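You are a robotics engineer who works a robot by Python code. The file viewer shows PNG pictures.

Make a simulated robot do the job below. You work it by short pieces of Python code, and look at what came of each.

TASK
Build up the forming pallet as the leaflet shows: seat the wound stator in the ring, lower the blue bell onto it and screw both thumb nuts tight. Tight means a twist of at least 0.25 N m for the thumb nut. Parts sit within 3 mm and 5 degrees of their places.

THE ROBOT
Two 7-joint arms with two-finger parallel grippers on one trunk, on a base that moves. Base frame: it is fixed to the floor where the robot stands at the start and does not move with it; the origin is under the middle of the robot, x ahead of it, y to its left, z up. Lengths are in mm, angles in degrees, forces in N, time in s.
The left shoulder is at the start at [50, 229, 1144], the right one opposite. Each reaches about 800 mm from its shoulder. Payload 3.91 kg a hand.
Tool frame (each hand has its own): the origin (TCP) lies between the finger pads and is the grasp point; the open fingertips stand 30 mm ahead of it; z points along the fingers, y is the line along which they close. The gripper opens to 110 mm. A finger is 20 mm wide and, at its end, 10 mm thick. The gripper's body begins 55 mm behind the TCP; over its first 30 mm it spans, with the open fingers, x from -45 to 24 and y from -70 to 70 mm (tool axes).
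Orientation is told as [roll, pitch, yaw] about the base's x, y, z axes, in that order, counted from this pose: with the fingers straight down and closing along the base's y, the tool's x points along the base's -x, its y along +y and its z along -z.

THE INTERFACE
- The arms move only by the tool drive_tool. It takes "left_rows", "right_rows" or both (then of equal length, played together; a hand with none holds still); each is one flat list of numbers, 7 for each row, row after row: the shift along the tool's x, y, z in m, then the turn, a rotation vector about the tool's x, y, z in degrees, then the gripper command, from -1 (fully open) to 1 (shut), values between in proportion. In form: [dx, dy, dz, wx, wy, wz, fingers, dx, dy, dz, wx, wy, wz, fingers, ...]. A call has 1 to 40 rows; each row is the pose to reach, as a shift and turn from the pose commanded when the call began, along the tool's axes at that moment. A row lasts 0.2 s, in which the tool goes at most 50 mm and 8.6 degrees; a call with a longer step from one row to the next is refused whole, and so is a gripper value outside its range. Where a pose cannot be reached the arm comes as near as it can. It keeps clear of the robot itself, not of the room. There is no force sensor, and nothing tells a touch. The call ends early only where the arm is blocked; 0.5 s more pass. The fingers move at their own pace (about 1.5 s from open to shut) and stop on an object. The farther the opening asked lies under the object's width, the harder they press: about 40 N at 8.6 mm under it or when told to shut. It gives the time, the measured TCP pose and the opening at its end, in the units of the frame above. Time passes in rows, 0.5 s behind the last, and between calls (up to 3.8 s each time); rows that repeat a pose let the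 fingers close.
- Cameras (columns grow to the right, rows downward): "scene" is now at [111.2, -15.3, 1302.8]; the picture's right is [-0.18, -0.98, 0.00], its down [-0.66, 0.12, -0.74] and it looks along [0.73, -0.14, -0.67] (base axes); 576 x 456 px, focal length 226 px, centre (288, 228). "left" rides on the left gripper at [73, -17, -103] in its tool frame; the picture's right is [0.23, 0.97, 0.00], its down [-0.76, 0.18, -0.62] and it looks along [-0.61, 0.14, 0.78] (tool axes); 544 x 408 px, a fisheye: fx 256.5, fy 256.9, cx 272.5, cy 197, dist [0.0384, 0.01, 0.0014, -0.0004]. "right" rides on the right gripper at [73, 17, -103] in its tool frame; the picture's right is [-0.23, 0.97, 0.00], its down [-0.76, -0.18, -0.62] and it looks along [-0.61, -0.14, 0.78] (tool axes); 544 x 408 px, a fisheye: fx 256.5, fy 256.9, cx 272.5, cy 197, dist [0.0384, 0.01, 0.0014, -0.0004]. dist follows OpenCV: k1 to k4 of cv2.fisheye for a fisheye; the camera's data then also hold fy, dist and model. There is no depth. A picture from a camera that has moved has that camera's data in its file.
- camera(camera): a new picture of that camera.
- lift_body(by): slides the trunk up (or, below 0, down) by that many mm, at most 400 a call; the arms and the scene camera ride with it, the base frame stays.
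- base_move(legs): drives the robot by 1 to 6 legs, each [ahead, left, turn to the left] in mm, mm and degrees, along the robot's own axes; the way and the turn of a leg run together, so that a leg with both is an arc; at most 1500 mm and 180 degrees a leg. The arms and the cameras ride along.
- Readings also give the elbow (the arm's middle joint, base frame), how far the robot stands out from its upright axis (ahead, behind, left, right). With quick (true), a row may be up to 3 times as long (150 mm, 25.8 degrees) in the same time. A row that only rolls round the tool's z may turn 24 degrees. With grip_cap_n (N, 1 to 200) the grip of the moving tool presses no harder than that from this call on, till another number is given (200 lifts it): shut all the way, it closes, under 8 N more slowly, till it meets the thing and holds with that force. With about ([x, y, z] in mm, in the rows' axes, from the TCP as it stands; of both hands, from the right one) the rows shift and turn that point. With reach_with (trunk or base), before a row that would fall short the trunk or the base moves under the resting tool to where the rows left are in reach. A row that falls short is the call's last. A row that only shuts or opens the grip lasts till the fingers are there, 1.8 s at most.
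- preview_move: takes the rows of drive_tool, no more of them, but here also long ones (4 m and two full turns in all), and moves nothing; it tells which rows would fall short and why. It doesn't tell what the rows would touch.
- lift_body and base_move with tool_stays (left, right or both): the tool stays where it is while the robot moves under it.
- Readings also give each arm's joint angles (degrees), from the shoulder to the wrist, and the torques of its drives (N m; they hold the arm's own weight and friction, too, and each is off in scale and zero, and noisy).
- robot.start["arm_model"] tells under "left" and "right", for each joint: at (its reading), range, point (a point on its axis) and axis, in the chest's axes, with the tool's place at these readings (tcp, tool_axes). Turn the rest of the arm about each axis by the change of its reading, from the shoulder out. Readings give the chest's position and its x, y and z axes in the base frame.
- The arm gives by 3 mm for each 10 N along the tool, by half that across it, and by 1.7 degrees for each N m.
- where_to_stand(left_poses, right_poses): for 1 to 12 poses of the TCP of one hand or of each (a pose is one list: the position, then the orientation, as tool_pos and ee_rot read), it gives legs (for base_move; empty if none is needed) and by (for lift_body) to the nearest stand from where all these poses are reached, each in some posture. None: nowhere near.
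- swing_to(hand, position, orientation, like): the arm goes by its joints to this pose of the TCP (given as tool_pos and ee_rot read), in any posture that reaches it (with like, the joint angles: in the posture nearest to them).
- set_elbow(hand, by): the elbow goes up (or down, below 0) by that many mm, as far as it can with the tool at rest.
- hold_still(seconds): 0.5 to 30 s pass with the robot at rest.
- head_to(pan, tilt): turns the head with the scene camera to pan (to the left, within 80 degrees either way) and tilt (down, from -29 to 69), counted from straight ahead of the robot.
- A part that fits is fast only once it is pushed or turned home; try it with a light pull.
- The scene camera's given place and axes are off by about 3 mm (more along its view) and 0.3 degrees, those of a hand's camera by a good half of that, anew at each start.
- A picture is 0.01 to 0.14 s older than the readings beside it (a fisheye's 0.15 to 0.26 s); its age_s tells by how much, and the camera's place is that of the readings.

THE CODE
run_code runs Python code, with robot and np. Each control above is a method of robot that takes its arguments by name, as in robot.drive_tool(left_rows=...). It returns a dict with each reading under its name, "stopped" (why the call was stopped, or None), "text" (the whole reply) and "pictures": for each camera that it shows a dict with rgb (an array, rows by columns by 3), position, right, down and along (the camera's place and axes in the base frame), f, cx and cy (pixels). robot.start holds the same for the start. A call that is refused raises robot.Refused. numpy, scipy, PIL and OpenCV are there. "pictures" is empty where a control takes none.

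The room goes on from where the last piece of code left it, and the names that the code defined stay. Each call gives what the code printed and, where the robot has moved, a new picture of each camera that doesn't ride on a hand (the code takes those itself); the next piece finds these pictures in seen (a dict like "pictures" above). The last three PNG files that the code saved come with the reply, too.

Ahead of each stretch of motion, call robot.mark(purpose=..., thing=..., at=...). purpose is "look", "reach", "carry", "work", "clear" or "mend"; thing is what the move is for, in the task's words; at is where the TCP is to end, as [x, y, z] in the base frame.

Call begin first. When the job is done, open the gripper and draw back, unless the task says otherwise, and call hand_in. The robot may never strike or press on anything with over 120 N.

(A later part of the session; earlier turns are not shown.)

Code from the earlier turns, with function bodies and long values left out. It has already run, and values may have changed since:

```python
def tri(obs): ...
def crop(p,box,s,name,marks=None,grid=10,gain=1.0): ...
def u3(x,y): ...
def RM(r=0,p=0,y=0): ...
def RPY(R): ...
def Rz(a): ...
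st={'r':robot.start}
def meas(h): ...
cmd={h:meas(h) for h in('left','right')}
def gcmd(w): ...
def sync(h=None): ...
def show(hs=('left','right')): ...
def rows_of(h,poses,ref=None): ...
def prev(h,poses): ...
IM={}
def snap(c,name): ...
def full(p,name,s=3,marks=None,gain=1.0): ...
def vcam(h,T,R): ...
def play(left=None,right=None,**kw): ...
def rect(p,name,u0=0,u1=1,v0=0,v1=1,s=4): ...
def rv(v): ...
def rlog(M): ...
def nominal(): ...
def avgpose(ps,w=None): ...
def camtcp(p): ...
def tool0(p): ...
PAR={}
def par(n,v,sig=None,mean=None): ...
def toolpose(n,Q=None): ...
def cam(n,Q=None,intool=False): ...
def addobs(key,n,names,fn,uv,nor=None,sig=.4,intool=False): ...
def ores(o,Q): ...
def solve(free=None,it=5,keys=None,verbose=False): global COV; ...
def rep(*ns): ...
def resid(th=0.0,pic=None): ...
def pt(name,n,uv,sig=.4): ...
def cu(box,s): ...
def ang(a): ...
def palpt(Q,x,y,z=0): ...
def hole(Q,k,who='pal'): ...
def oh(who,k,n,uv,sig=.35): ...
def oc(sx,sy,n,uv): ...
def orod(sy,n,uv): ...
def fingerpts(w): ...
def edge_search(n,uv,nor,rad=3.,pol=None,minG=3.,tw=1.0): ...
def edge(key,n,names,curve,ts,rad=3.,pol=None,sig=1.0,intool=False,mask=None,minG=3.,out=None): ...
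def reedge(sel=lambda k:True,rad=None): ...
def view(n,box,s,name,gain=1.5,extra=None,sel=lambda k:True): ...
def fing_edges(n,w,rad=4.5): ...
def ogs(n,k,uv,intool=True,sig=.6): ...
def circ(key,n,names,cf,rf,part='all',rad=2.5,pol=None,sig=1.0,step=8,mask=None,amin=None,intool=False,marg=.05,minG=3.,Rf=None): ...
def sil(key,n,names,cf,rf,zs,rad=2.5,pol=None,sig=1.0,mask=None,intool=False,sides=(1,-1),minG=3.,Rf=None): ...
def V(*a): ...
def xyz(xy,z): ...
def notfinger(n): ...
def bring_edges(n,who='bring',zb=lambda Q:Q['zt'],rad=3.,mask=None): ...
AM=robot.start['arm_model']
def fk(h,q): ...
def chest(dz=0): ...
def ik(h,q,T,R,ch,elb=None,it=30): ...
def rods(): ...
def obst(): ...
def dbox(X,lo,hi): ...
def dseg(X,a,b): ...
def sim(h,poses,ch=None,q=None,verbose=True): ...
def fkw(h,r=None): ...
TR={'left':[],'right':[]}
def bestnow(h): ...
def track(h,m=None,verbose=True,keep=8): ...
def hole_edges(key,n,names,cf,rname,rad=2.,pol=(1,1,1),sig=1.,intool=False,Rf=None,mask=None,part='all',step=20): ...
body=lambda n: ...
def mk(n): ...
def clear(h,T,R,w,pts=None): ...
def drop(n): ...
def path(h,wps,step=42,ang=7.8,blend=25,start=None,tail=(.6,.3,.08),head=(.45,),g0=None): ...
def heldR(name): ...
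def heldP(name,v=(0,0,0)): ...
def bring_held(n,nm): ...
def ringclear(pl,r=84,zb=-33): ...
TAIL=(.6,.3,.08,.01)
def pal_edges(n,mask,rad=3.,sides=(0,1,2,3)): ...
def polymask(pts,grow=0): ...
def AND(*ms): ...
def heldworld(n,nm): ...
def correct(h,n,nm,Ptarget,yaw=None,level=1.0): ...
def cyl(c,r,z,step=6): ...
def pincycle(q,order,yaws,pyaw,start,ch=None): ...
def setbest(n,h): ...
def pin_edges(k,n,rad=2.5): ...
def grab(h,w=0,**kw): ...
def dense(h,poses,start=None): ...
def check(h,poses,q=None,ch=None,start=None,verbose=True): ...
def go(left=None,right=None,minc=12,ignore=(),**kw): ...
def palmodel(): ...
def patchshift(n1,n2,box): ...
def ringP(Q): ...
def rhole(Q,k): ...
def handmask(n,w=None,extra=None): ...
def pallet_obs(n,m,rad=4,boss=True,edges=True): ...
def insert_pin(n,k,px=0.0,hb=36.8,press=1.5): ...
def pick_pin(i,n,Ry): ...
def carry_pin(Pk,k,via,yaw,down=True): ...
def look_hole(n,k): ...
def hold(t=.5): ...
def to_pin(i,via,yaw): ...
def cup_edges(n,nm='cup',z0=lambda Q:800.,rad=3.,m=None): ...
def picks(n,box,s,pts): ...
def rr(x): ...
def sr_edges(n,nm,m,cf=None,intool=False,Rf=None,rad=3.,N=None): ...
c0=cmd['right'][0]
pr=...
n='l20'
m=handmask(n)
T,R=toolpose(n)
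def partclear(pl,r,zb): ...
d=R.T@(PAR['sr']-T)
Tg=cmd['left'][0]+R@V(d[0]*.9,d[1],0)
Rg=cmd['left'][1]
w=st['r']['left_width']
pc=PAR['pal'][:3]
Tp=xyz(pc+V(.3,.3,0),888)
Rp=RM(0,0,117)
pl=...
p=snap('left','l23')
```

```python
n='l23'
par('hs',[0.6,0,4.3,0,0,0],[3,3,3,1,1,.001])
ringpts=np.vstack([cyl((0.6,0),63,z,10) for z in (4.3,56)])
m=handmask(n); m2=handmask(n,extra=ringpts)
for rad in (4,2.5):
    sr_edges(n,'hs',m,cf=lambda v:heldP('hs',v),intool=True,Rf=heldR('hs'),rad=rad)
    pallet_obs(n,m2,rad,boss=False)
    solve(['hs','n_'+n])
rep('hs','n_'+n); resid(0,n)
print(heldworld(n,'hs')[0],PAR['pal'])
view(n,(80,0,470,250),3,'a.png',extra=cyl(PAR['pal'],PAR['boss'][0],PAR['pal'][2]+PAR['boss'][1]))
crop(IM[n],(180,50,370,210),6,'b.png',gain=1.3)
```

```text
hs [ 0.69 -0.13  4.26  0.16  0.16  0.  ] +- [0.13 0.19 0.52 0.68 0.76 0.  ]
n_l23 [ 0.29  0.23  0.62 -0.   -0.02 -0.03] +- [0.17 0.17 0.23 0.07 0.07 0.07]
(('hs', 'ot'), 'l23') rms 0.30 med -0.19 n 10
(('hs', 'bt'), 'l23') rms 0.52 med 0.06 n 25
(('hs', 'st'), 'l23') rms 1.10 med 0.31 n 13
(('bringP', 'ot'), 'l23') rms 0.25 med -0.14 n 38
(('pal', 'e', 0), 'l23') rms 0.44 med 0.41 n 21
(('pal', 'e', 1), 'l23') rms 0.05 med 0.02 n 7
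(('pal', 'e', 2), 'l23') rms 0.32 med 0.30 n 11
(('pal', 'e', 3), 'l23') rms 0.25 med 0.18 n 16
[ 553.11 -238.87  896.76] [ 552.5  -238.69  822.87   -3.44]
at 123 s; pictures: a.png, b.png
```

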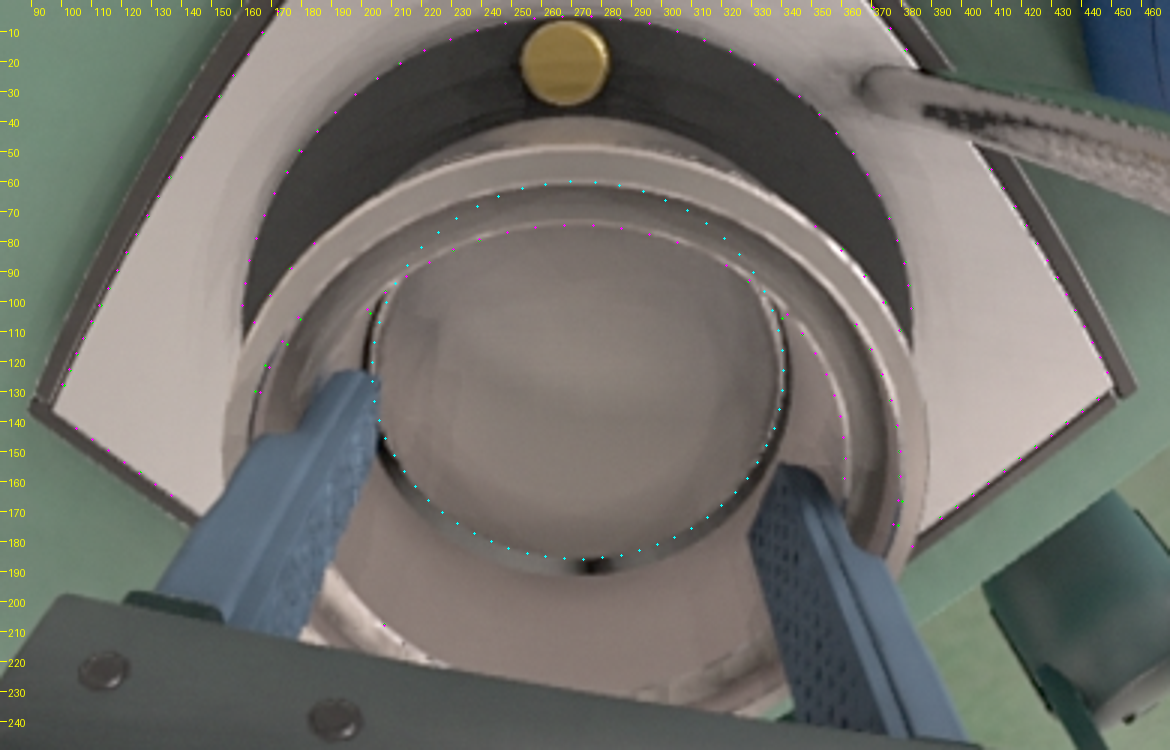

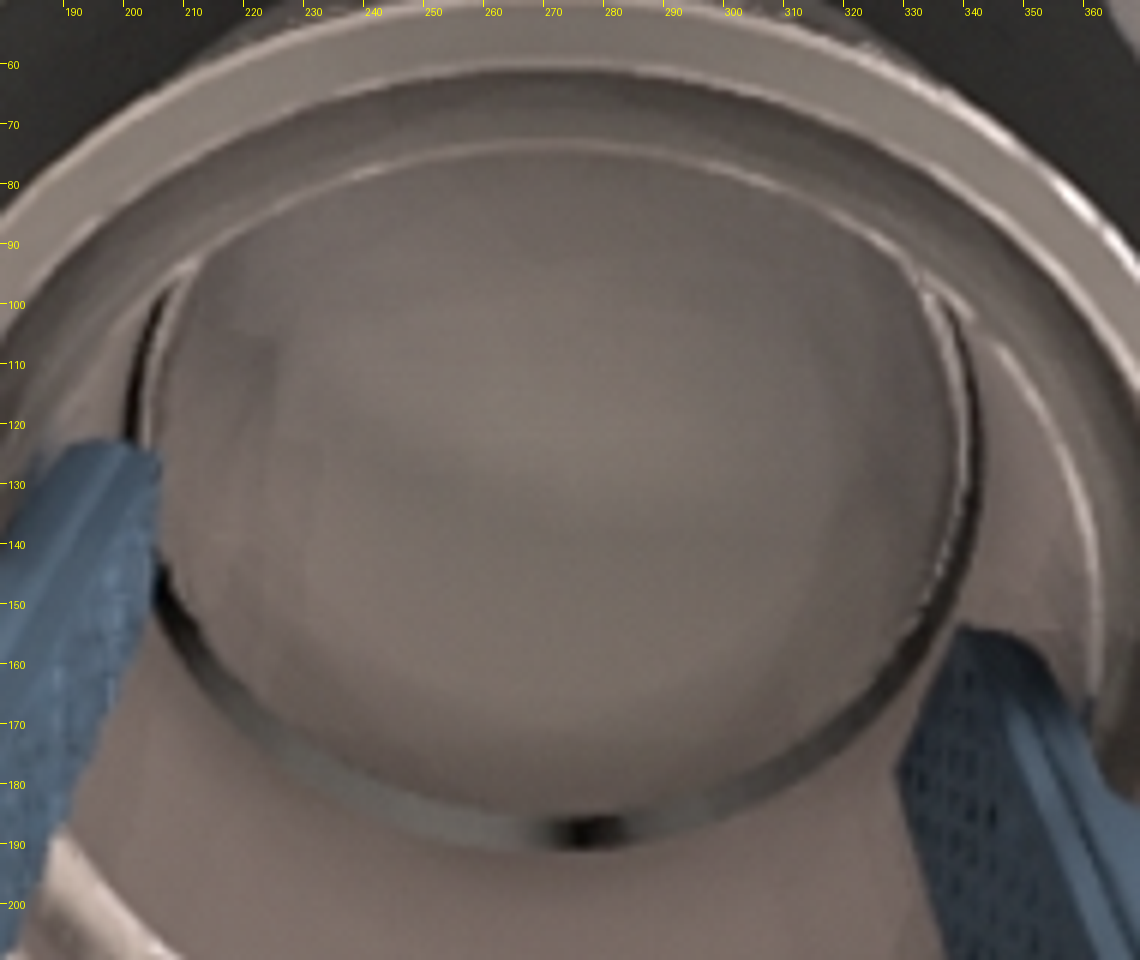

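```python
c0,R_=cmd['left']; c1=c0+V(-0.6,0.2,0)
pl=[(c1+V(0,0,-3),R_,96),(c1+V(0,0,-7),R_,96),(c1+V(0,0,-11),R_,96),(c1+V(0,0,-15),R_,96),(c1+V(0,0,-17.5),R_,96),(c1+V(0,0,-18),R_,96)]
go(left=pl)
p=snap('left','l24'); crop(p,(80,0,470,250),3,'a.png',gain=1.4)
```

```text
left 6 rows; err 0.0 q [  86.   -3. -119.   86.  -92.   61.   28.] margins [ 82.  20.  28.  57.  72.  53. 144.] elbow [ 535.   23. 1226.] {'body': 36, 'wrist': 49, 'cam': 39, 'fing': 70, 'fore': 34, 'upper': 179}
t 126.3 stopped None base [176.8, -169.2, -0.5] chest z 1256.3
  left [ 553.3 -238.   889.8] [0.1, -0.3, 117.1] w 78.3 | meas-cmd [1.1  0.19 0.8 ] [0.22 0.23 0.1 ]
    q [86.1, -3.2, -118.9, 84.9, -91.5, 61.3, 26.8] tq [11.97, -2.02, 8.25, -1.83, -0.47, -1.17, 0.03] elb [533.3, 23.8, 1224.5]
at 126 s; pictures: scene, a.png
```

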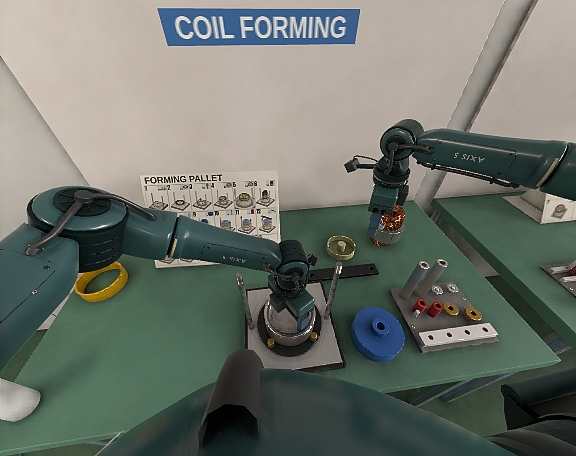

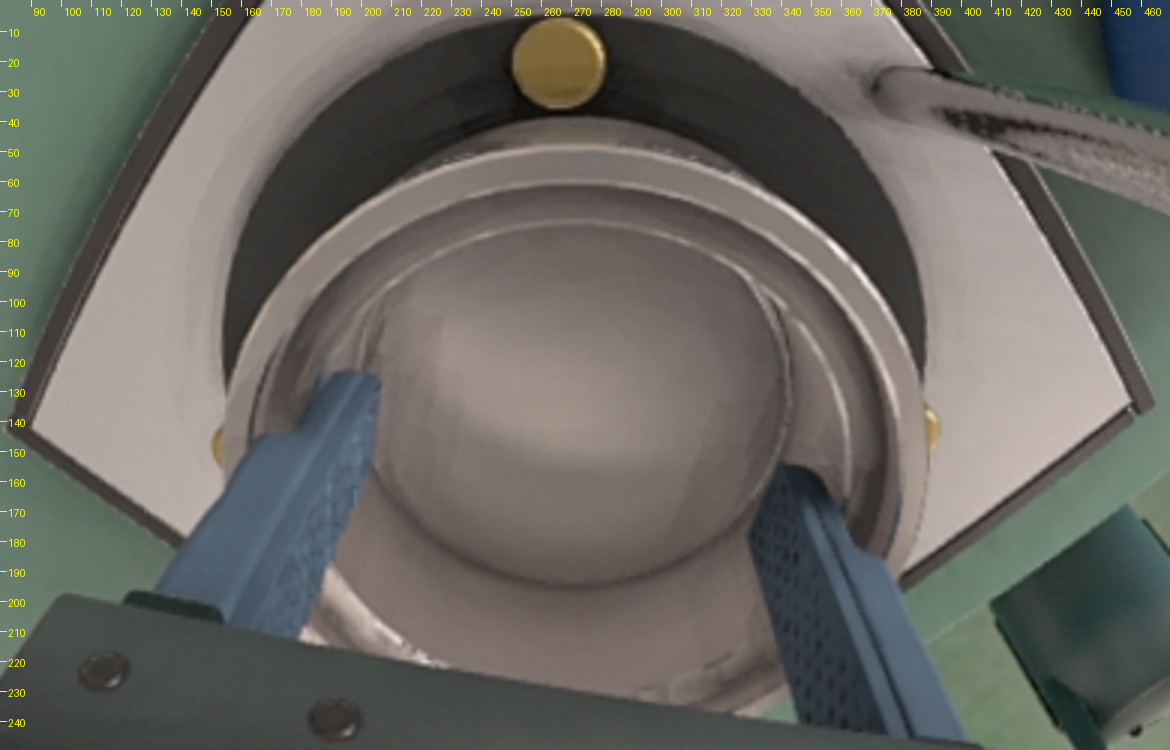

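```python
n='l24'
m=handmask(n); m2=handmask(n,extra=ringpts)
for rad in (4,2.5):
    sr_edges(n,'hs',m,cf=lambda v:heldP('hs',v),intool=True,Rf=heldR('hs'),rad=rad)
    pallet_obs(n,m2,rad,boss=False)
    solve(['n_'+n])
rep('n_'+n); resid(0,n)
print(heldworld(n,'hs')[0],PAR['pal'], 'black top',ringP(PAR))
snap('scene','s14'); crop(IM['s14'],(220,190,520,380),4,'a.png',gain=1.3)
p=snap('right','r28'); full(p,'b.png',2,gain=1.3)
show()
```

```text
n_l24 [-0.13 -0.64  0.44 -0.06  0.02 -0.03] +- [0.16 0.16 0.21 0.07 0.07 0.07]
(('hs', 'ot'), 'l24') rms 0.76 med -0.13 n 16
(('hs', 'bt'), 'l24') rms 0.35 med 0.04 n 27
(('hs', 'st'), 'l24') rms 1.08 med 0.29 n 13
(('bringP', 'ot'), 'l24') rms 0.33 med -0.17 n 40
(('pal', 'e', 0), 'l24') rms 0.37 med 0.38 n 21
(('pal', 'e', 1), 'l24') rms 0.17 med -0.18 n 7
(('pal', 'e', 2), 'l24') rms 0.24 med 0.25 n 12
(('pal', 'e', 3), 'l24') rms 0.39 med 0.28 n 16
[ 552.77 -239.23  886.21] [ 552.5  -238.69  822.87   -3.44] black top [ 552.56 -238.13  832.34]
t 126.3 stopped None base [176.8, -169.2, -0.5] chest z 1256.3
  left [ 553.3 -238.   889.8] [0.1, -0.3, 117.1] w 78.3 | meas-cmd [1.1  0.19 0.8 ] [0.22 0.23 0.1 ]
    q [86.1, -3.2, -118.9, 84.9, -91.5, 61.3, 26.8] tq [11.97, -2.02, 8.25, -1.83, -0.47, -1.17, 0.03] elb [533.3, 23.8, 1224.5]
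  right [ 660.  -471.1 1059.3] [0.3, -0.2, -123.8] w 47.5 | meas-cmd [ 0.67 -0.88 -0.53] [-0.29 -0.15  0.2 ]
    q [94.2, 55.3, -97.1, 94.8, -88.1, 86.3, -17.2] tq [12.03, -1.13, 5.8, 0.34, -0.03, 0.07, 0.0] elb [413.2, -643.8, 1268.1]
at 129 s; pictures: a.png, b.png
```

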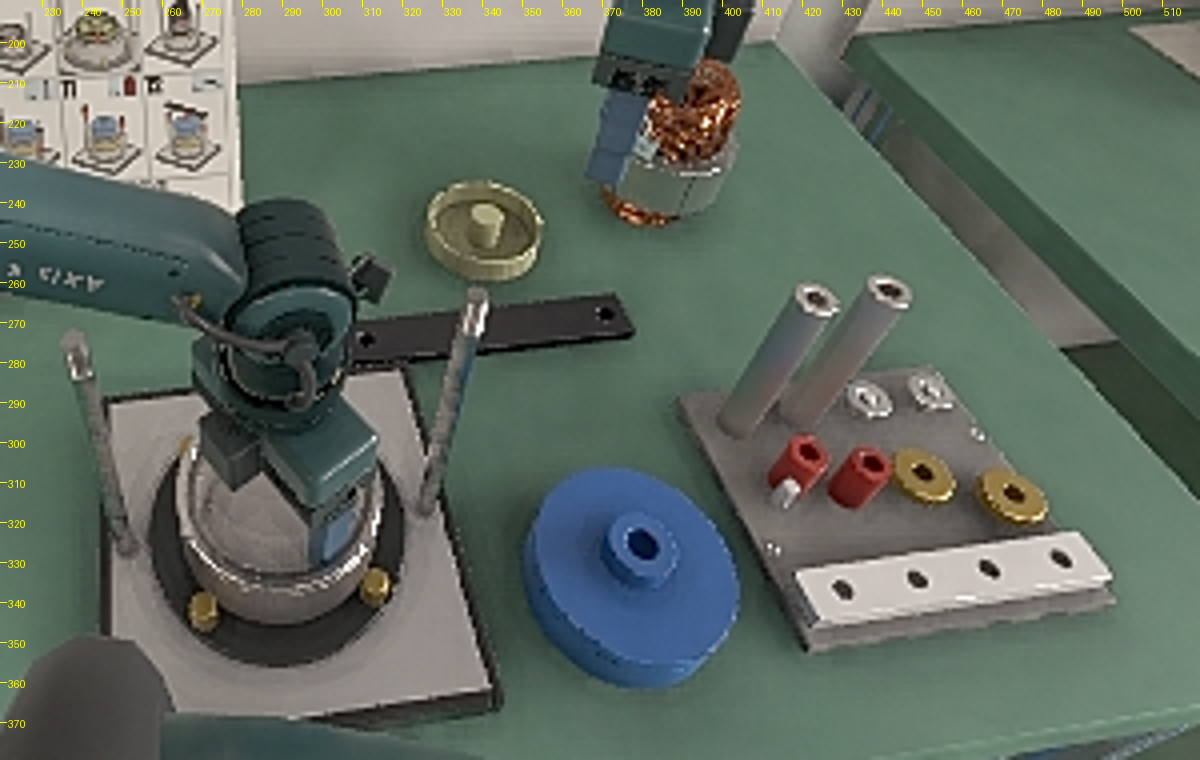

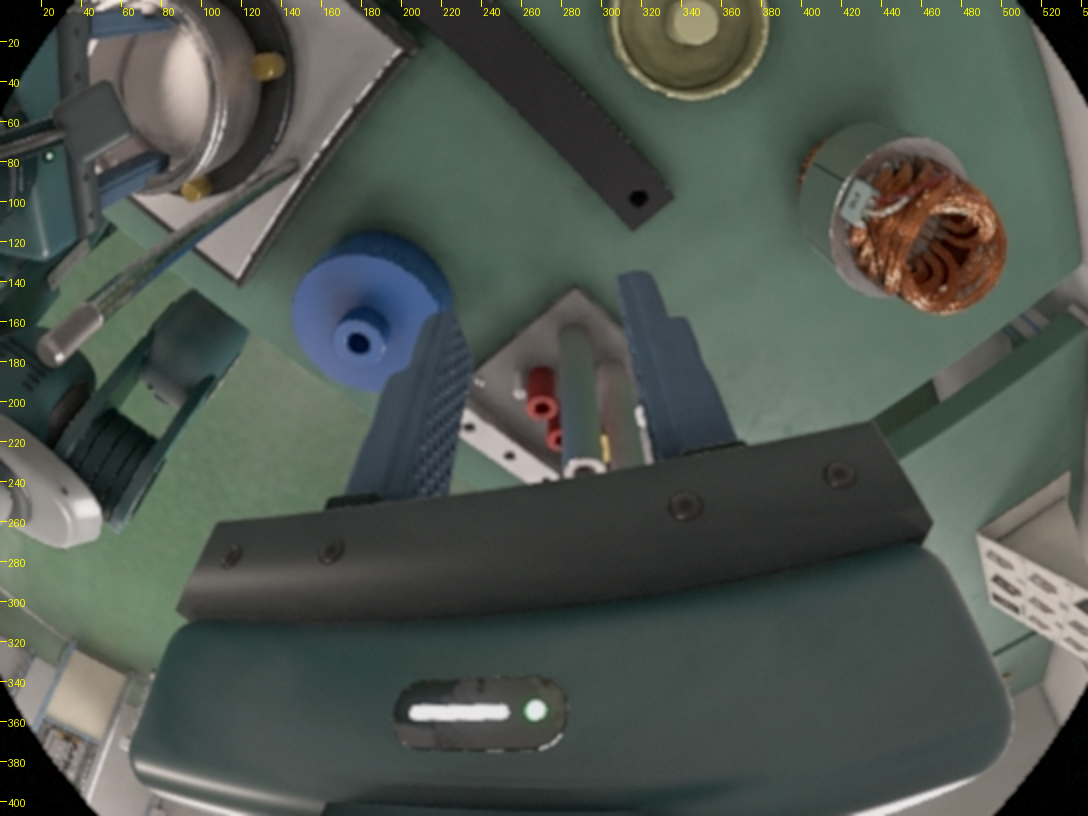

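```python
print(st['r']['text'][:1500] if 'text' in st['r'] else st['r'].keys())
print(AM['right']['range']); 
q=st['r']['right_joint angles']; q_,e,pts=ik('right',q,*meas('right'),chest()); print(np.round(pts),meas('right')[0])
PC=PAR['pal'][:2].copy()
def standtest(h,stand,poses,q0=None,elb=None):
    ch=(V(stand[0]-2.8,stand[1],stand[3]),Rz(stand[2])); q=np.array(st['r'][h+'_joint angles'] if q0 is None else q0); lim=np.array(AM[h]['range']); out=[]
    prevp=None
    for T,R,w in poses:
        seq=[(T,R,w)] if prevp is None else dense(h,[(T,R,w)],start=prevp)[::4]+[(T,R,w)]
        for T_,R_,w_ in seq: q,e,pts=ik(h,q,T_,R_,ch)
        c=clear(h,T,R,w,pts); mg=np.minimum(q-lim[:,0],lim[:,1]-q)
        out.append((round(e,1),int(mg.min()),int(mg.argmin())+1,c['fore'],c['upper'],int(q[3]),int(pts[3][2]))); prevp=(T,R)
    return out
P_=[(V(790,-473,900),RM(0,0,-110),48),(V(790,-473,840),RM(0,0,-110),48),(V(620,-243,940),RM(0,0,-110),48),(xyz(PC,878),RM(0,0,-110),48),(V(680,-243,1000),RM(0,0,-90),48),(V(812,-645,917),RM(0,0,-61.5),100),(V(812,-645,1010),RM(0,0,-61.5),100),(xyz(PC,1010),RM(0,0,-3.5),100),(xyz(PC,961),RM(0,0,-3.5),100)]
for s in [(205,-330,0),(205,-330,-3.5),(200,-400,0),(205,-280,0),(205,-260,-10),(190,-330,15)]:
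    for z in (1120,1170,1220):
        print(s,z,standtest('right',(*s,z),P_))
```

```text
, 144.0], [-164.0, 164.0], [-115.0, 115.0], [-172.0, 172.0]]
[[ 223. -333. 1256.]
 [ 223. -397. 1256.]
 [ 275. -474. 1260.]
 [ 414. -642. 1268.]
 [ 501. -598. 1263.]
 [ 660. -470. 1249.]
 [ 660. -470. 1194.]] [ 660.  -471.1 1059.3]
(205, -330, 0) 1120 [(np.float64(0.0), 30, 6, 119, 102, 61, 1117), (np.float64(0.0), 36, 6, 85, 72, 58, 1088), (np.float64(0.0), 22, 2, 59, 130, 82, 1142), (np.float64(0.0), 22, 2, -7, 103, 94, 1113), (np.float64(0.0), 18, 2, 113, 152, 64, 1168), (np.float64(0.0), 27, 6, 134, 126, 51, 1119), (np.float64(0.0), 17, 6, 181, 160, 48, 1161), (np.float64(0.0), 21, 6, 102, 163, 93, 1178), (np.float64(0.0), 23, 2, 61, 140, 95, 1153)]
(205, -330, 0) 1170 [(np.float64(0.0), 35, 6, 139, 126, 59, 1143), (np.float64(0.0), 40, 2, 101, 95, 53, 1112), (np.float64(0.0), 22, 2, 66, 151, 82, 1163), (np.float64(0.0), 21, 2, -1, 122, 92, 1131), (np.float64(0.0), 19, 2, 124, 168, 66, 1192), (np.float64(0.0), 33, 6, 153, 150, 49, 1148), (np.float64(0.0), 23, 6, 206, 190, 51, 1190), (np.float64(0.0), 23, 2, 110, 188, 95, 1202), (np.float64(0.0), 22, 2, 69, 164, 95, 1177)]
(205, -330, 0) 1220 [(np.float64(0.0), 39, 6, 155, 150, 54, 1167), (np.float64(0.0), 36, 2, 116, 119, 46, 1134), (np.float64(0.0), 21, 2, 71, 173, 79, 1184), (np.float64(0.0), 20, 2, 5, 142, 88, 1151), (np.float64(0.0), 18, 2, 133, 183, 66, 1216), (np.float64(0.0), 38, 6, 170, 171, 45, 1175), (np.float64(0.0), 29, 6, 228, 218, 51, 1220), (np.float64(0.0), 22, 2, 118, 205, 95, 1226), (np.float64(0.0), 22, 2, 76, 186, 94, 1200)]
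(205, -330, -3.5) 1120 [(np.float64(0.0), 30, 6, 117, 100, 54, 1116), (np.float64(0.0), 35, 6, 80, 70, 51, 1085), (np.float64(0.0), 18, 2, 56, 131, 78, 1141), (np.float64(0.0), 18, 2, -8, 104, 91, 1112), (np.float64(0.0), 13, 2, 108, 145, 59, 1167), (np.float64(0.0), 27, 6, 129, 119, 44, 1118), (np.float64(0.0), 17, 6, 177, 157, 41, 1162), (np.float64(0.0), 18, 2, 101, 165, 90, 1177), (np.float64(0.0), 19, 2, 61, 141, 92, 1152)]
(205, -330, -3.5) 1170 [(np.float64(0.0), 34, 6, 135, 125, 52, 1140), (np.float64(0.0), 33, 2, 97, 95, 46, 1108), (np.float64(0.0), 17, 2, 63, 152, 78, 1162), (np.float64(0.0), 17, 2, -2, 123, 89, 1131), (np.float64(0.0), 13, 2, 119, 161, 61, 1190), (np.float64(0.0), 32, 6, 148, 143, 42, 1145), (np.float64(0.0), 23, 6, 202, 186, 43, 1190), (np.float64(0.0), 19, 2, 110, 189, 92, 1201), (np.float64(0.0), 18, 2, 68, 164, 92, 1176)]
(205, -330, -3.5) 1220 [(np.float64(0.0), 33, 2, 151, 149, 47, 1164), (np.float64(0.0), 29, 2, 113, 117, 37, 1130), (np.float64(0.0), 17, 2, 69, 171, 75, 1183), (np.float64(0.0), 16, 2, 4, 143, 85, 1150), (np.float64(0.0), 13, 2, 129, 176, 61, 1214), (np.float64(0.0), 35, 4, 164, 163, 37, 1171), (np.float64(0.0), 28, 6, 224, 213, 44, 1218), (np.float64(0.0), 18, 2, 117, 204, 92, 1225), (np.float64(0.0), 18, 2, 75, 186, 91, 1199)]
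(200, -400, 0) 1120 [(np.float64(0.0), 30, 6, 117, 100, 52, 1115), (np.float64(0.0), 30, 2, 83, 68, 48, 1084), (np.float64(0.0), 8, 2, 55, 129, 64, 1138), (np.float64(0.0), 9, 2, -9, 101, 78, 1109), (np.float64(0.0), 2, 2, 102, 137, 41, 1163), (np.float64(0.0), 27, 6, 147, 141, 52, 1119), (np.float64(0.0), 18, 6, 193, 172, 49, 1162), (np.float64(0.0), 9, 2, 100, 163, 77, 1174), (np.float64(0.0), 9, 2, 60, 139, 78, 1150)]
(200, -400, 0) 1170 [(np.float64(0.0), 31, 2, 138, 123, 49, 1139), (np.float64(0.0), 28, 2, 98, 90, 43, 1107), (np.float64(0.0), 8, 2, 61, 150, 64, 1159), (np.float64(0.0), 8, 2, -3, 121, 75, 1128), (np.float64(0.0), 2, 2, 114, 154, 44, 1186), (np.float64(0.0), 32, 6, 163, 163, 50, 1147), (np.float64(0.0), 23, 6, 216, 201, 52, 1190), (np.float64(0.0), 9, 2, 109, 186, 78, 1198), (np.float64(0.0), 9, 2, 67, 162, 79, 1173)]
(200, -400, 0) 1220 [(np.float64(0.0), 29, 2, 152, 145, 44, 1162), (np.float64(0.0), 23, 2, 111, 113, 33, 1128), (np.float64(0.0), 7, 2, 67, 168, 61, 1180), (np.float64(0.0), 7, 2, 3, 142, 71, 1148), (np.float64(0.0), 2, 2, 124, 168, 43, 1210), (np.float64(0.0), 37, 6, 177, 181, 46, 1173), (np.float64(0.0), 28, 6, 236, 228, 52, 1219), (np.float64(0.0), 9, 2, 116, 202, 79, 1221), (np.float64(0.0), 9, 2, 74, 184, 77, 1196)]
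(205, -280, 0) 1120 [(np.float64(0.0), 30, 6, 118, 103, 63, 1118), (np.float64(0.0), 36, 6, 83, 75, 60, 1089), (np.float64(0.0), 27, 6, 60, 132, 91, 1144), (np.float64(0.0), 31, 2, -6, 105, 103, 1114), (np.float64(0.0), 21, 6, 114, 151, 74, 1170), (np.float64(0.0), 27, 6, 125, 115, 46, 1119), (np.float64(0.0), 17, 6, 173, 152, 43, 1161), (np.float64(0.0), 21, 6, 102, 166, 102, 1179), (np.float64(0.0), 26, 6, 62, 142, 104, 1155)]
(205, -280, 0) 1170 [(np.float64(0.0), 35, 6, 138, 129, 61, 1145), (np.float64(0.0), 41, 6, 101, 100, 56, 1114), (np.float64(0.0), 31, 2, 66, 153, 91, 1165), (np.float64(0.0), 30, 2, -1, 123, 101, 1133), (np.float64(0.0), 26, 6, 125, 168, 76, 1195), (np.float64(0.0), 33, 6, 146, 140, 44, 1148), (np.float64(0.0), 23, 6, 199, 182, 46, 1190), (np.float64(0.0), 26, 6, 111, 187, 104, 1205), (np.float64(0.0), 30, 6, 70, 167, 104, 1179)]
(205, -280, 0) 1220 [(np.float64(0.0), 40, 6, 155, 155, 57, 1170), (np.float64(0.0), 43, 2, 118, 123, 49, 1137), (np.float64(0.0), 30, 2, 72, 176, 89, 1187), (np.float64(0.0), 29, 2, 5, 144, 97, 1153), (np.float64(0.0), 28, 2, 135, 185, 76, 1220), (np.float64(0.0), 37, 4, 164, 164, 39, 1175), (np.float64(0.0), 29, 6, 222, 211, 46, 1220), (np.float64(0.0), 30, 6, 118, 204, 104, 1229), (np.float64(0.0), 31, 2, 76, 187, 103, 1203)]
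(205, -260, -10) 1120 [(np.float64(0.0), 29, 6, 115, 106, 44, 1113), (np.float64(0.0), 30, 2, 80, 78, 40, 1082), (np.float64(0.0), 22, 2, 52, 140, 84, 1143), (np.float64(0.0), 23, 2, -7, 112, 98, 1114), (np.float64(0.0), 17, 2, 102, 137, 64, 1168), (np.float64(8.1), 0, 4, 116, 106, 2, 1112), (np.float64(12.6), 0, 4, 171, 151, 2, 1159), (np.float64(550.5), 0, 2, 51, 53, 2, 885), (np.float64(430.5), 0, 2, -20, 39, 2, 919)]
(205, -260, -10) 1170 [(np.float64(0.0), 31, 2, 134, 129, 41, 1137), (np.float64(0.0), 27, 2, 100, 102, 33, 1105), (np.float64(0.0), 22, 2, 59, 159, 83, 1164), (np.float64(0.0), 23, 2, -1, 131, 95, 1134), (np.float64(0.0), 17, 2, 114, 154, 66, 1193), (np.float64(13.0), 19, 4, 138, 137, 21, 1141), (np.float64(10.8), 19, 4, 197, 182, 21, 1189), (np.float64(1024.5), 0, 2, 484, 327, 2, 1031), (np.float64(828.8), 0, 2, 322, 290, 2, 913)]
(205, -260, -10) 1220 [(np.float64(0.0), 28, 2, 152, 153, 35, 1160), (np.float64(0.0), 15, 4, 126, 129, 17, 1125), (np.float64(0.0), 21, 2, 66, 167, 81, 1186), (np.float64(0.0), 22, 2, 6, 152, 92, 1153), (np.float64(0.0), 17, 2, 125, 170, 66, 1217), (np.float64(20.1), 15, 4, 153, 158, 17, 1165), (np.float64(9.6), 15, 4, 214, 202, 17, 1212), (np.float64(0.0), 24, 2, 119, 207, 99, 1231), (np.float64(0.0), 23, 2, 77, 188, 97, 1205)]
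(190, -330, 15) 1120 [(np.float64(0.0), 31, 6, 126, 108, 77, 1122), (np.float64(0.0), 37, 6, 97, 84, 75, 1097), (np.float64(0.0), 27, 6, 69, 127, 95, 1143), (np.float64(0.0), 33, 6, 0, 106, 106, 1114), (np.float64(0.0), 21, 6, 127, 150, 80, 1169), (np.float64(0.0), 28, 6, 145, 135, 67, 1122), (np.float64(0.0), 16, 6, 183, 155, 65, 1153), (np.float64(0.0), 21, 6, 104, 157, 104, 1179), (np.float64(0.0), 26, 6, 64, 138, 106, 1154)]
(190, -330, 15) 1170 [(np.float64(0.0), 36, 6, 150, 137, 75, 1151), (np.float64(0.0), 43, 6, 118, 110, 71, 1125), (np.float64(0.0), 31, 6, 74, 153, 95, 1166), (np.float64(0.0), 37, 6, 5, 127, 103, 1133), (np.float64(0.0), 26, 6, 137, 179, 82, 1195), (np.float64(0.0), 34, 6, 167, 165, 66, 1157), (np.float64(0.0), 22, 6, 211, 191, 67, 1188), (np.float64(0.0), 26, 6, 112, 184, 106, 1204), (np.float64(0.0), 30, 6, 71, 166, 106, 1179)]
(190, -330, 15) 1220 [(np.float64(0.0), 42, 6, 169, 164, 72, 1180), (np.float64(0.0), 45, 3, 133, 134, 65, 1151), (np.float64(0.0), 35, 6, 79, 178, 93, 1189), (np.float64(0.0), 38, 2, 10, 147, 99, 1153), (np.float64(0.0), 31, 6, 145, 198, 82, 1221), (np.float64(0.0), 41, 6, 185, 193, 63, 1191), (np.float64(0.0), 29, 6, 237, 226, 67, 1224), (np.float64(0.0), 30, 6, 120, 202, 106, 1229), (np.float64(0.0), 34, 6, 78, 187, 105, 1203)]
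at 129 s; pictures: none, as the robot has not moved
```

```python
r=st['r']; print({k:r[k] for k in r if 'out' in k or 'stand' in k or 'ahead' in k}); print([k for k in r])
def edge_x(y): return 385+(y+170)*np.tan(np.radians(3.5))
P_=[(V(790,-473,900),RM(0,0,-110),48),(V(790,-473,848),RM(0,0,-110),48),(V(620,-243,940),RM(0,0,-110),48),(xyz(PC,886),RM(0,0,-110),48),(V(680,-243,1000),RM(0,0,-90),48),(V(812,-645,917),RM(0,0,-61.5),100),(xyz(PC,961),RM(0,0,-3.5),100)]
res=[]
for y in (-200,-230,-260,-290):
    for hd in (0,10,20,30):
        for z in (1200,1250):
            for dx in (170,200):
                s=(edge_x(y)-dx,y,hd,z); o=standtest('right',s,P_)
                if max(a[0] for a in o)<.5: res.append((o[3][3],np.round(s),min(a[1] for a in o),o[1][5],o[5][5],o[6][3]))
for a in sorted(res,key=lambda a:-a[0])[:25]: print(a)
```

```text
{"left joints allow a turn about the tool's z of": [190.0, -140.0], 'stands out': [567.0, 295.0, 295.0, 537.0]}
['stopped', 'text', 'time', 'left_tool_pos', 'left_ee_rot', 'left_width', 'left_joint angles', 'left_joint torques', 'left_elbow', 'right_tool_pos', 'right_ee_rot', 'right_width', 'right_joint angles', 'right_joint torques', 'right_elbow', "left joints allow a turn about the tool's z of", 'trunk travel left (down, up)', 'robot x, y, heading', 'stands out', 'chest position', 'chest axes', 'head pan, tilt', 'pictures']
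(29, array([ 213., -200.,   30., 1250.]), 4, 83, 63, 86)
(29, array([ 211., -230.,   30., 1250.]), 8, 84, 68, 86)
(29, array([ 209., -260.,   30., 1250.]), 12, 84, 72, 86)
(29, array([ 208., -290.,   30., 1250.]), 17, 84, 76, 86)
(27, array([ 183., -200.,   30., 1250.]), 9, 74, 52, 85)
(27, array([ 181., -230.,   30., 1250.]), 12, 75, 58, 85)
(27, array([ 179., -260.,   30., 1250.]), 17, 76, 62, 85)
(26, array([ 178., -290.,   30., 1250.]), 21, 76, 66, 85)
(25, array([ 209., -260.,   30., 1200.]), 9, 90, 76, 81)
(25, array([ 208., -290.,   30., 1200.]), 14, 90, 79, 81)
(24, array([ 211., -230.,   30., 1200.]), 5, 90, 72, 80)
(23, array([ 213., -200.,   20., 1250.]), 12, 75, 56, 83)
(23, array([ 211., -230.,   20., 1250.]), 16, 76, 61, 83)
(23, array([ 209., -260.,   20., 1250.]), 21, 76, 65, 83)
(23, array([ 208., -290.,   20., 1250.]), 25, 75, 68, 83)
(22, array([ 183., -200.,   20., 1250.]), 17, 65, 43, 83)
(22, array([ 213., -200.,   30., 1200.]), 1, 89, 67, 79)
(21, array([ 181., -230.,   20., 1250.]), 21, 66, 49, 83)
(21, array([ 179., -260.,   20., 1250.]), 25, 66, 54, 83)
(21, array([ 178., -290.,   20., 1250.]), 30, 65, 57, 82)
(21, array([ 178., -290.,   30., 1200.]), 19, 82, 70, 78)
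(20, array([ 181., -230.,   30., 1200.]), 10, 81, 62, 77)
(20, array([ 179., -260.,   30., 1200.]), 14, 82, 67, 78)
(19, array([ 183., -200.,   30., 1200.]), 6, 80, 57, 77)
(18, array([ 213., -200.,   10., 1250.]), 20, 64, 44, 81)
at 129 s; pictures: none, as the robot has not moved
```

```python
robot.mark(purpose='clear',thing='steel ring',at=[580,70,1100])
c0,R_=cmd['left']
pl=[(c0,R_,66)]+path('left',[(xyz(c0,1000),R_,66),(V(552,-232,1118),RM(0,0,110),66),(V(562,-110,1122),RM(0,0,85),66),(V(580,70,1100),RM(0,0,55),66)],g0=66,tail=TAIL,blend=40)
check('left',pl); prev('left',pl)
```

```text
left 18 rows; err 0.0 q [ 107.   58. -103.  117.  -82.   87.  -67.] margins [ 62.  20.  28.  27.  72.  28. 105.] elbow [ 402.  312. 1303.] {'body': 35, 'wrist': 49, 'cam': 39, 'fing': 44, 'fore': 34, 'upper': 178}
every row is in reach
at 129 s; pictures: scene
```

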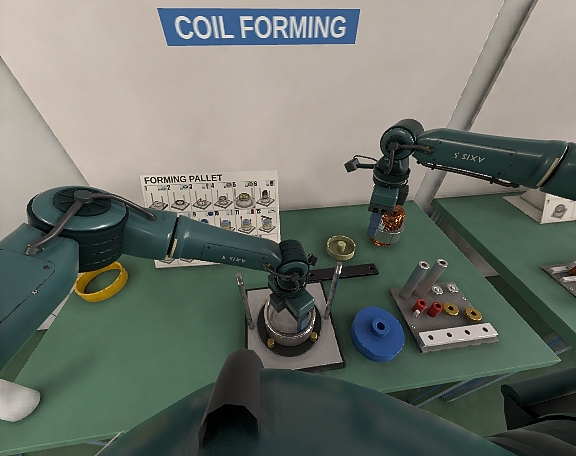

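```python
go(left=pl); TR['left']=[]; track('left')
p=snap('left','l25'); full(p,'a.png',2,gain=1.3)
snap('scene','s15'); crop(IM['s15'],(220,220,400,380),6,'b.png',gain=1.3)
```

```text
left 18 rows; err 0.0 q [ 107.   58. -103.  117.  -82.   87.  -67.] margins [ 62.  20.  28.  27.  72.  28. 105.] elbow [ 402.  312. 1303.] {'body': 35, 'wrist': 49, 'cam': 39, 'fing': 44, 'fore': 34, 'upper': 178}
t 135.2 stopped None base [176.8, -169.3, -0.5] chest z 1256.5
  left [ 580.6   70.6 1098.6] [0.2, 0.3, 55.1] w 66.7 | meas-cmd [ 0.6  0.6 -1.4] [-0.13  0.34  0.1 ]
    q [106.5, 58.1, -103.3, 116.1, -81.7, 87.0, -67.7] tq [10.18, -1.8, 7.13, -0.78, 0.09, 0.08, 0.18] elb [401.1, 310.3, 1301.4]
track left [ 0.4   0.85 -0.5  -0.11  0.29  0.1 ] resid [ 0.  0. -0.] [-0.  0.  0.]
at 135 s; pictures: scene, a.png, b.png
```

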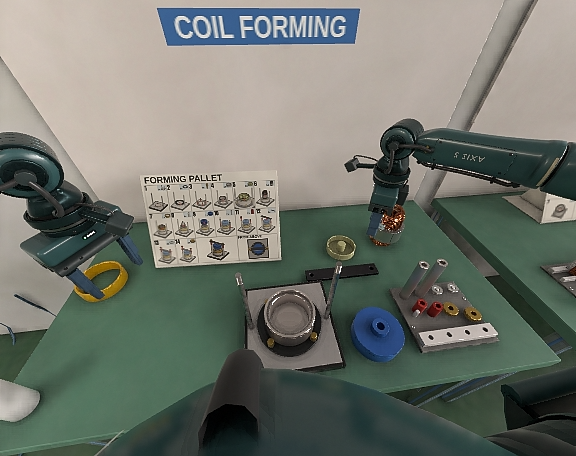

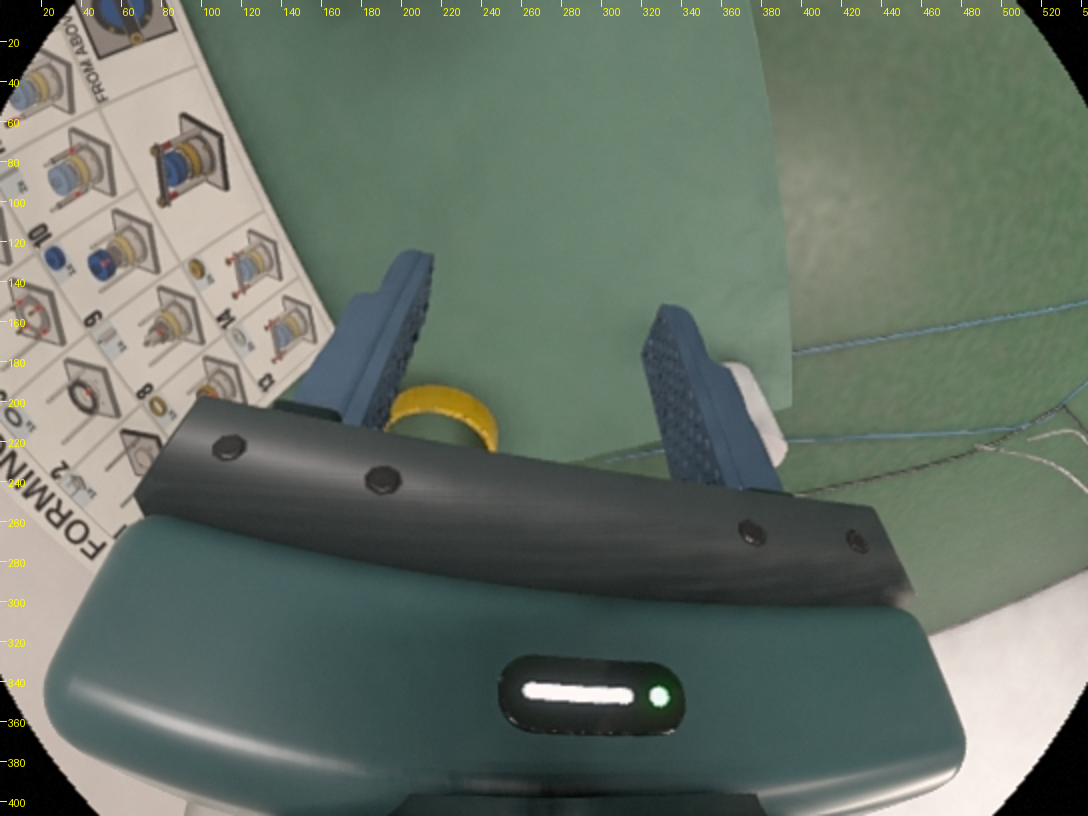

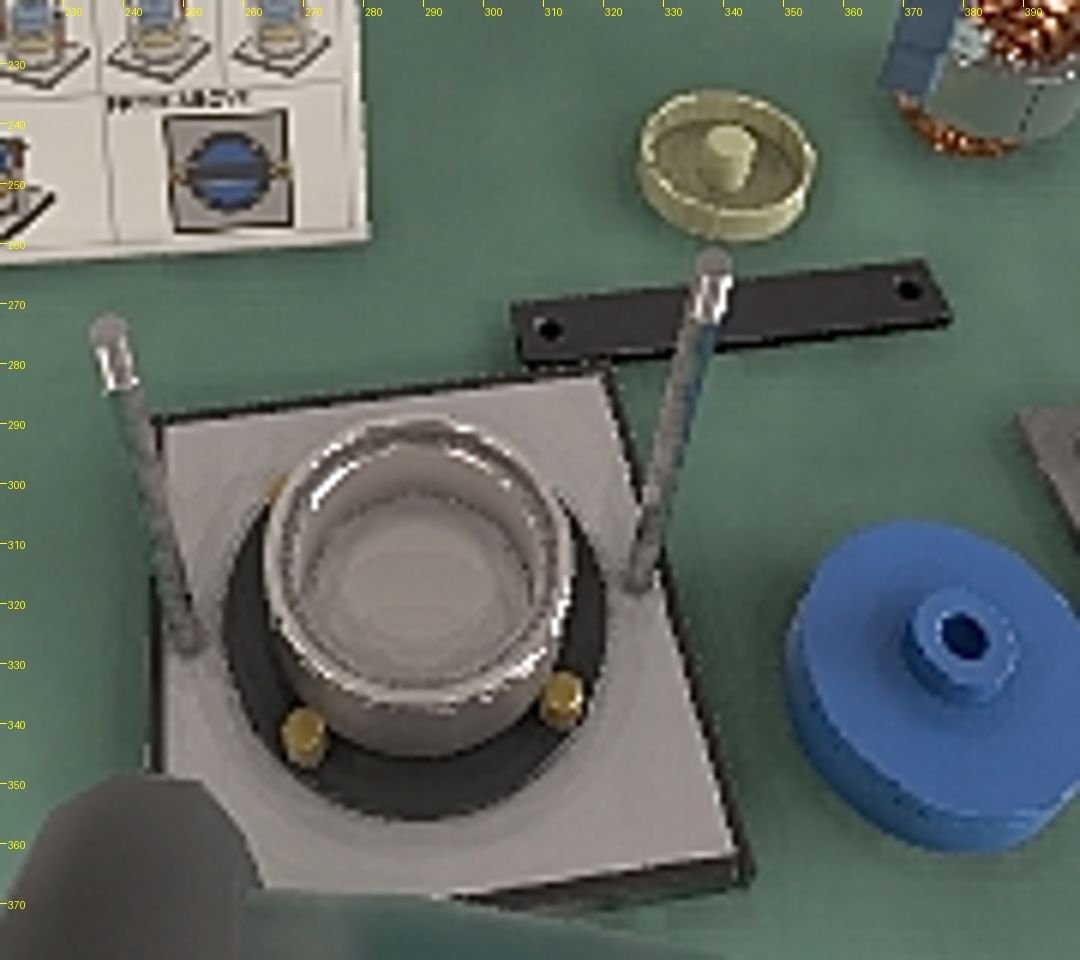

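```python
print([ (k,IM[k]['cam']) for k in IM if k.startswith('lf')])
full(IM['lf1'],'a.png',3,gain=1.0); full(IM['lf2'],'b.png',3,gain=1.0)
```

```text
[('lf1', 'left'), ('lf2', 'left'), ('lf3', 'left')]
at 135 s; pictures: a.png, b.png
```

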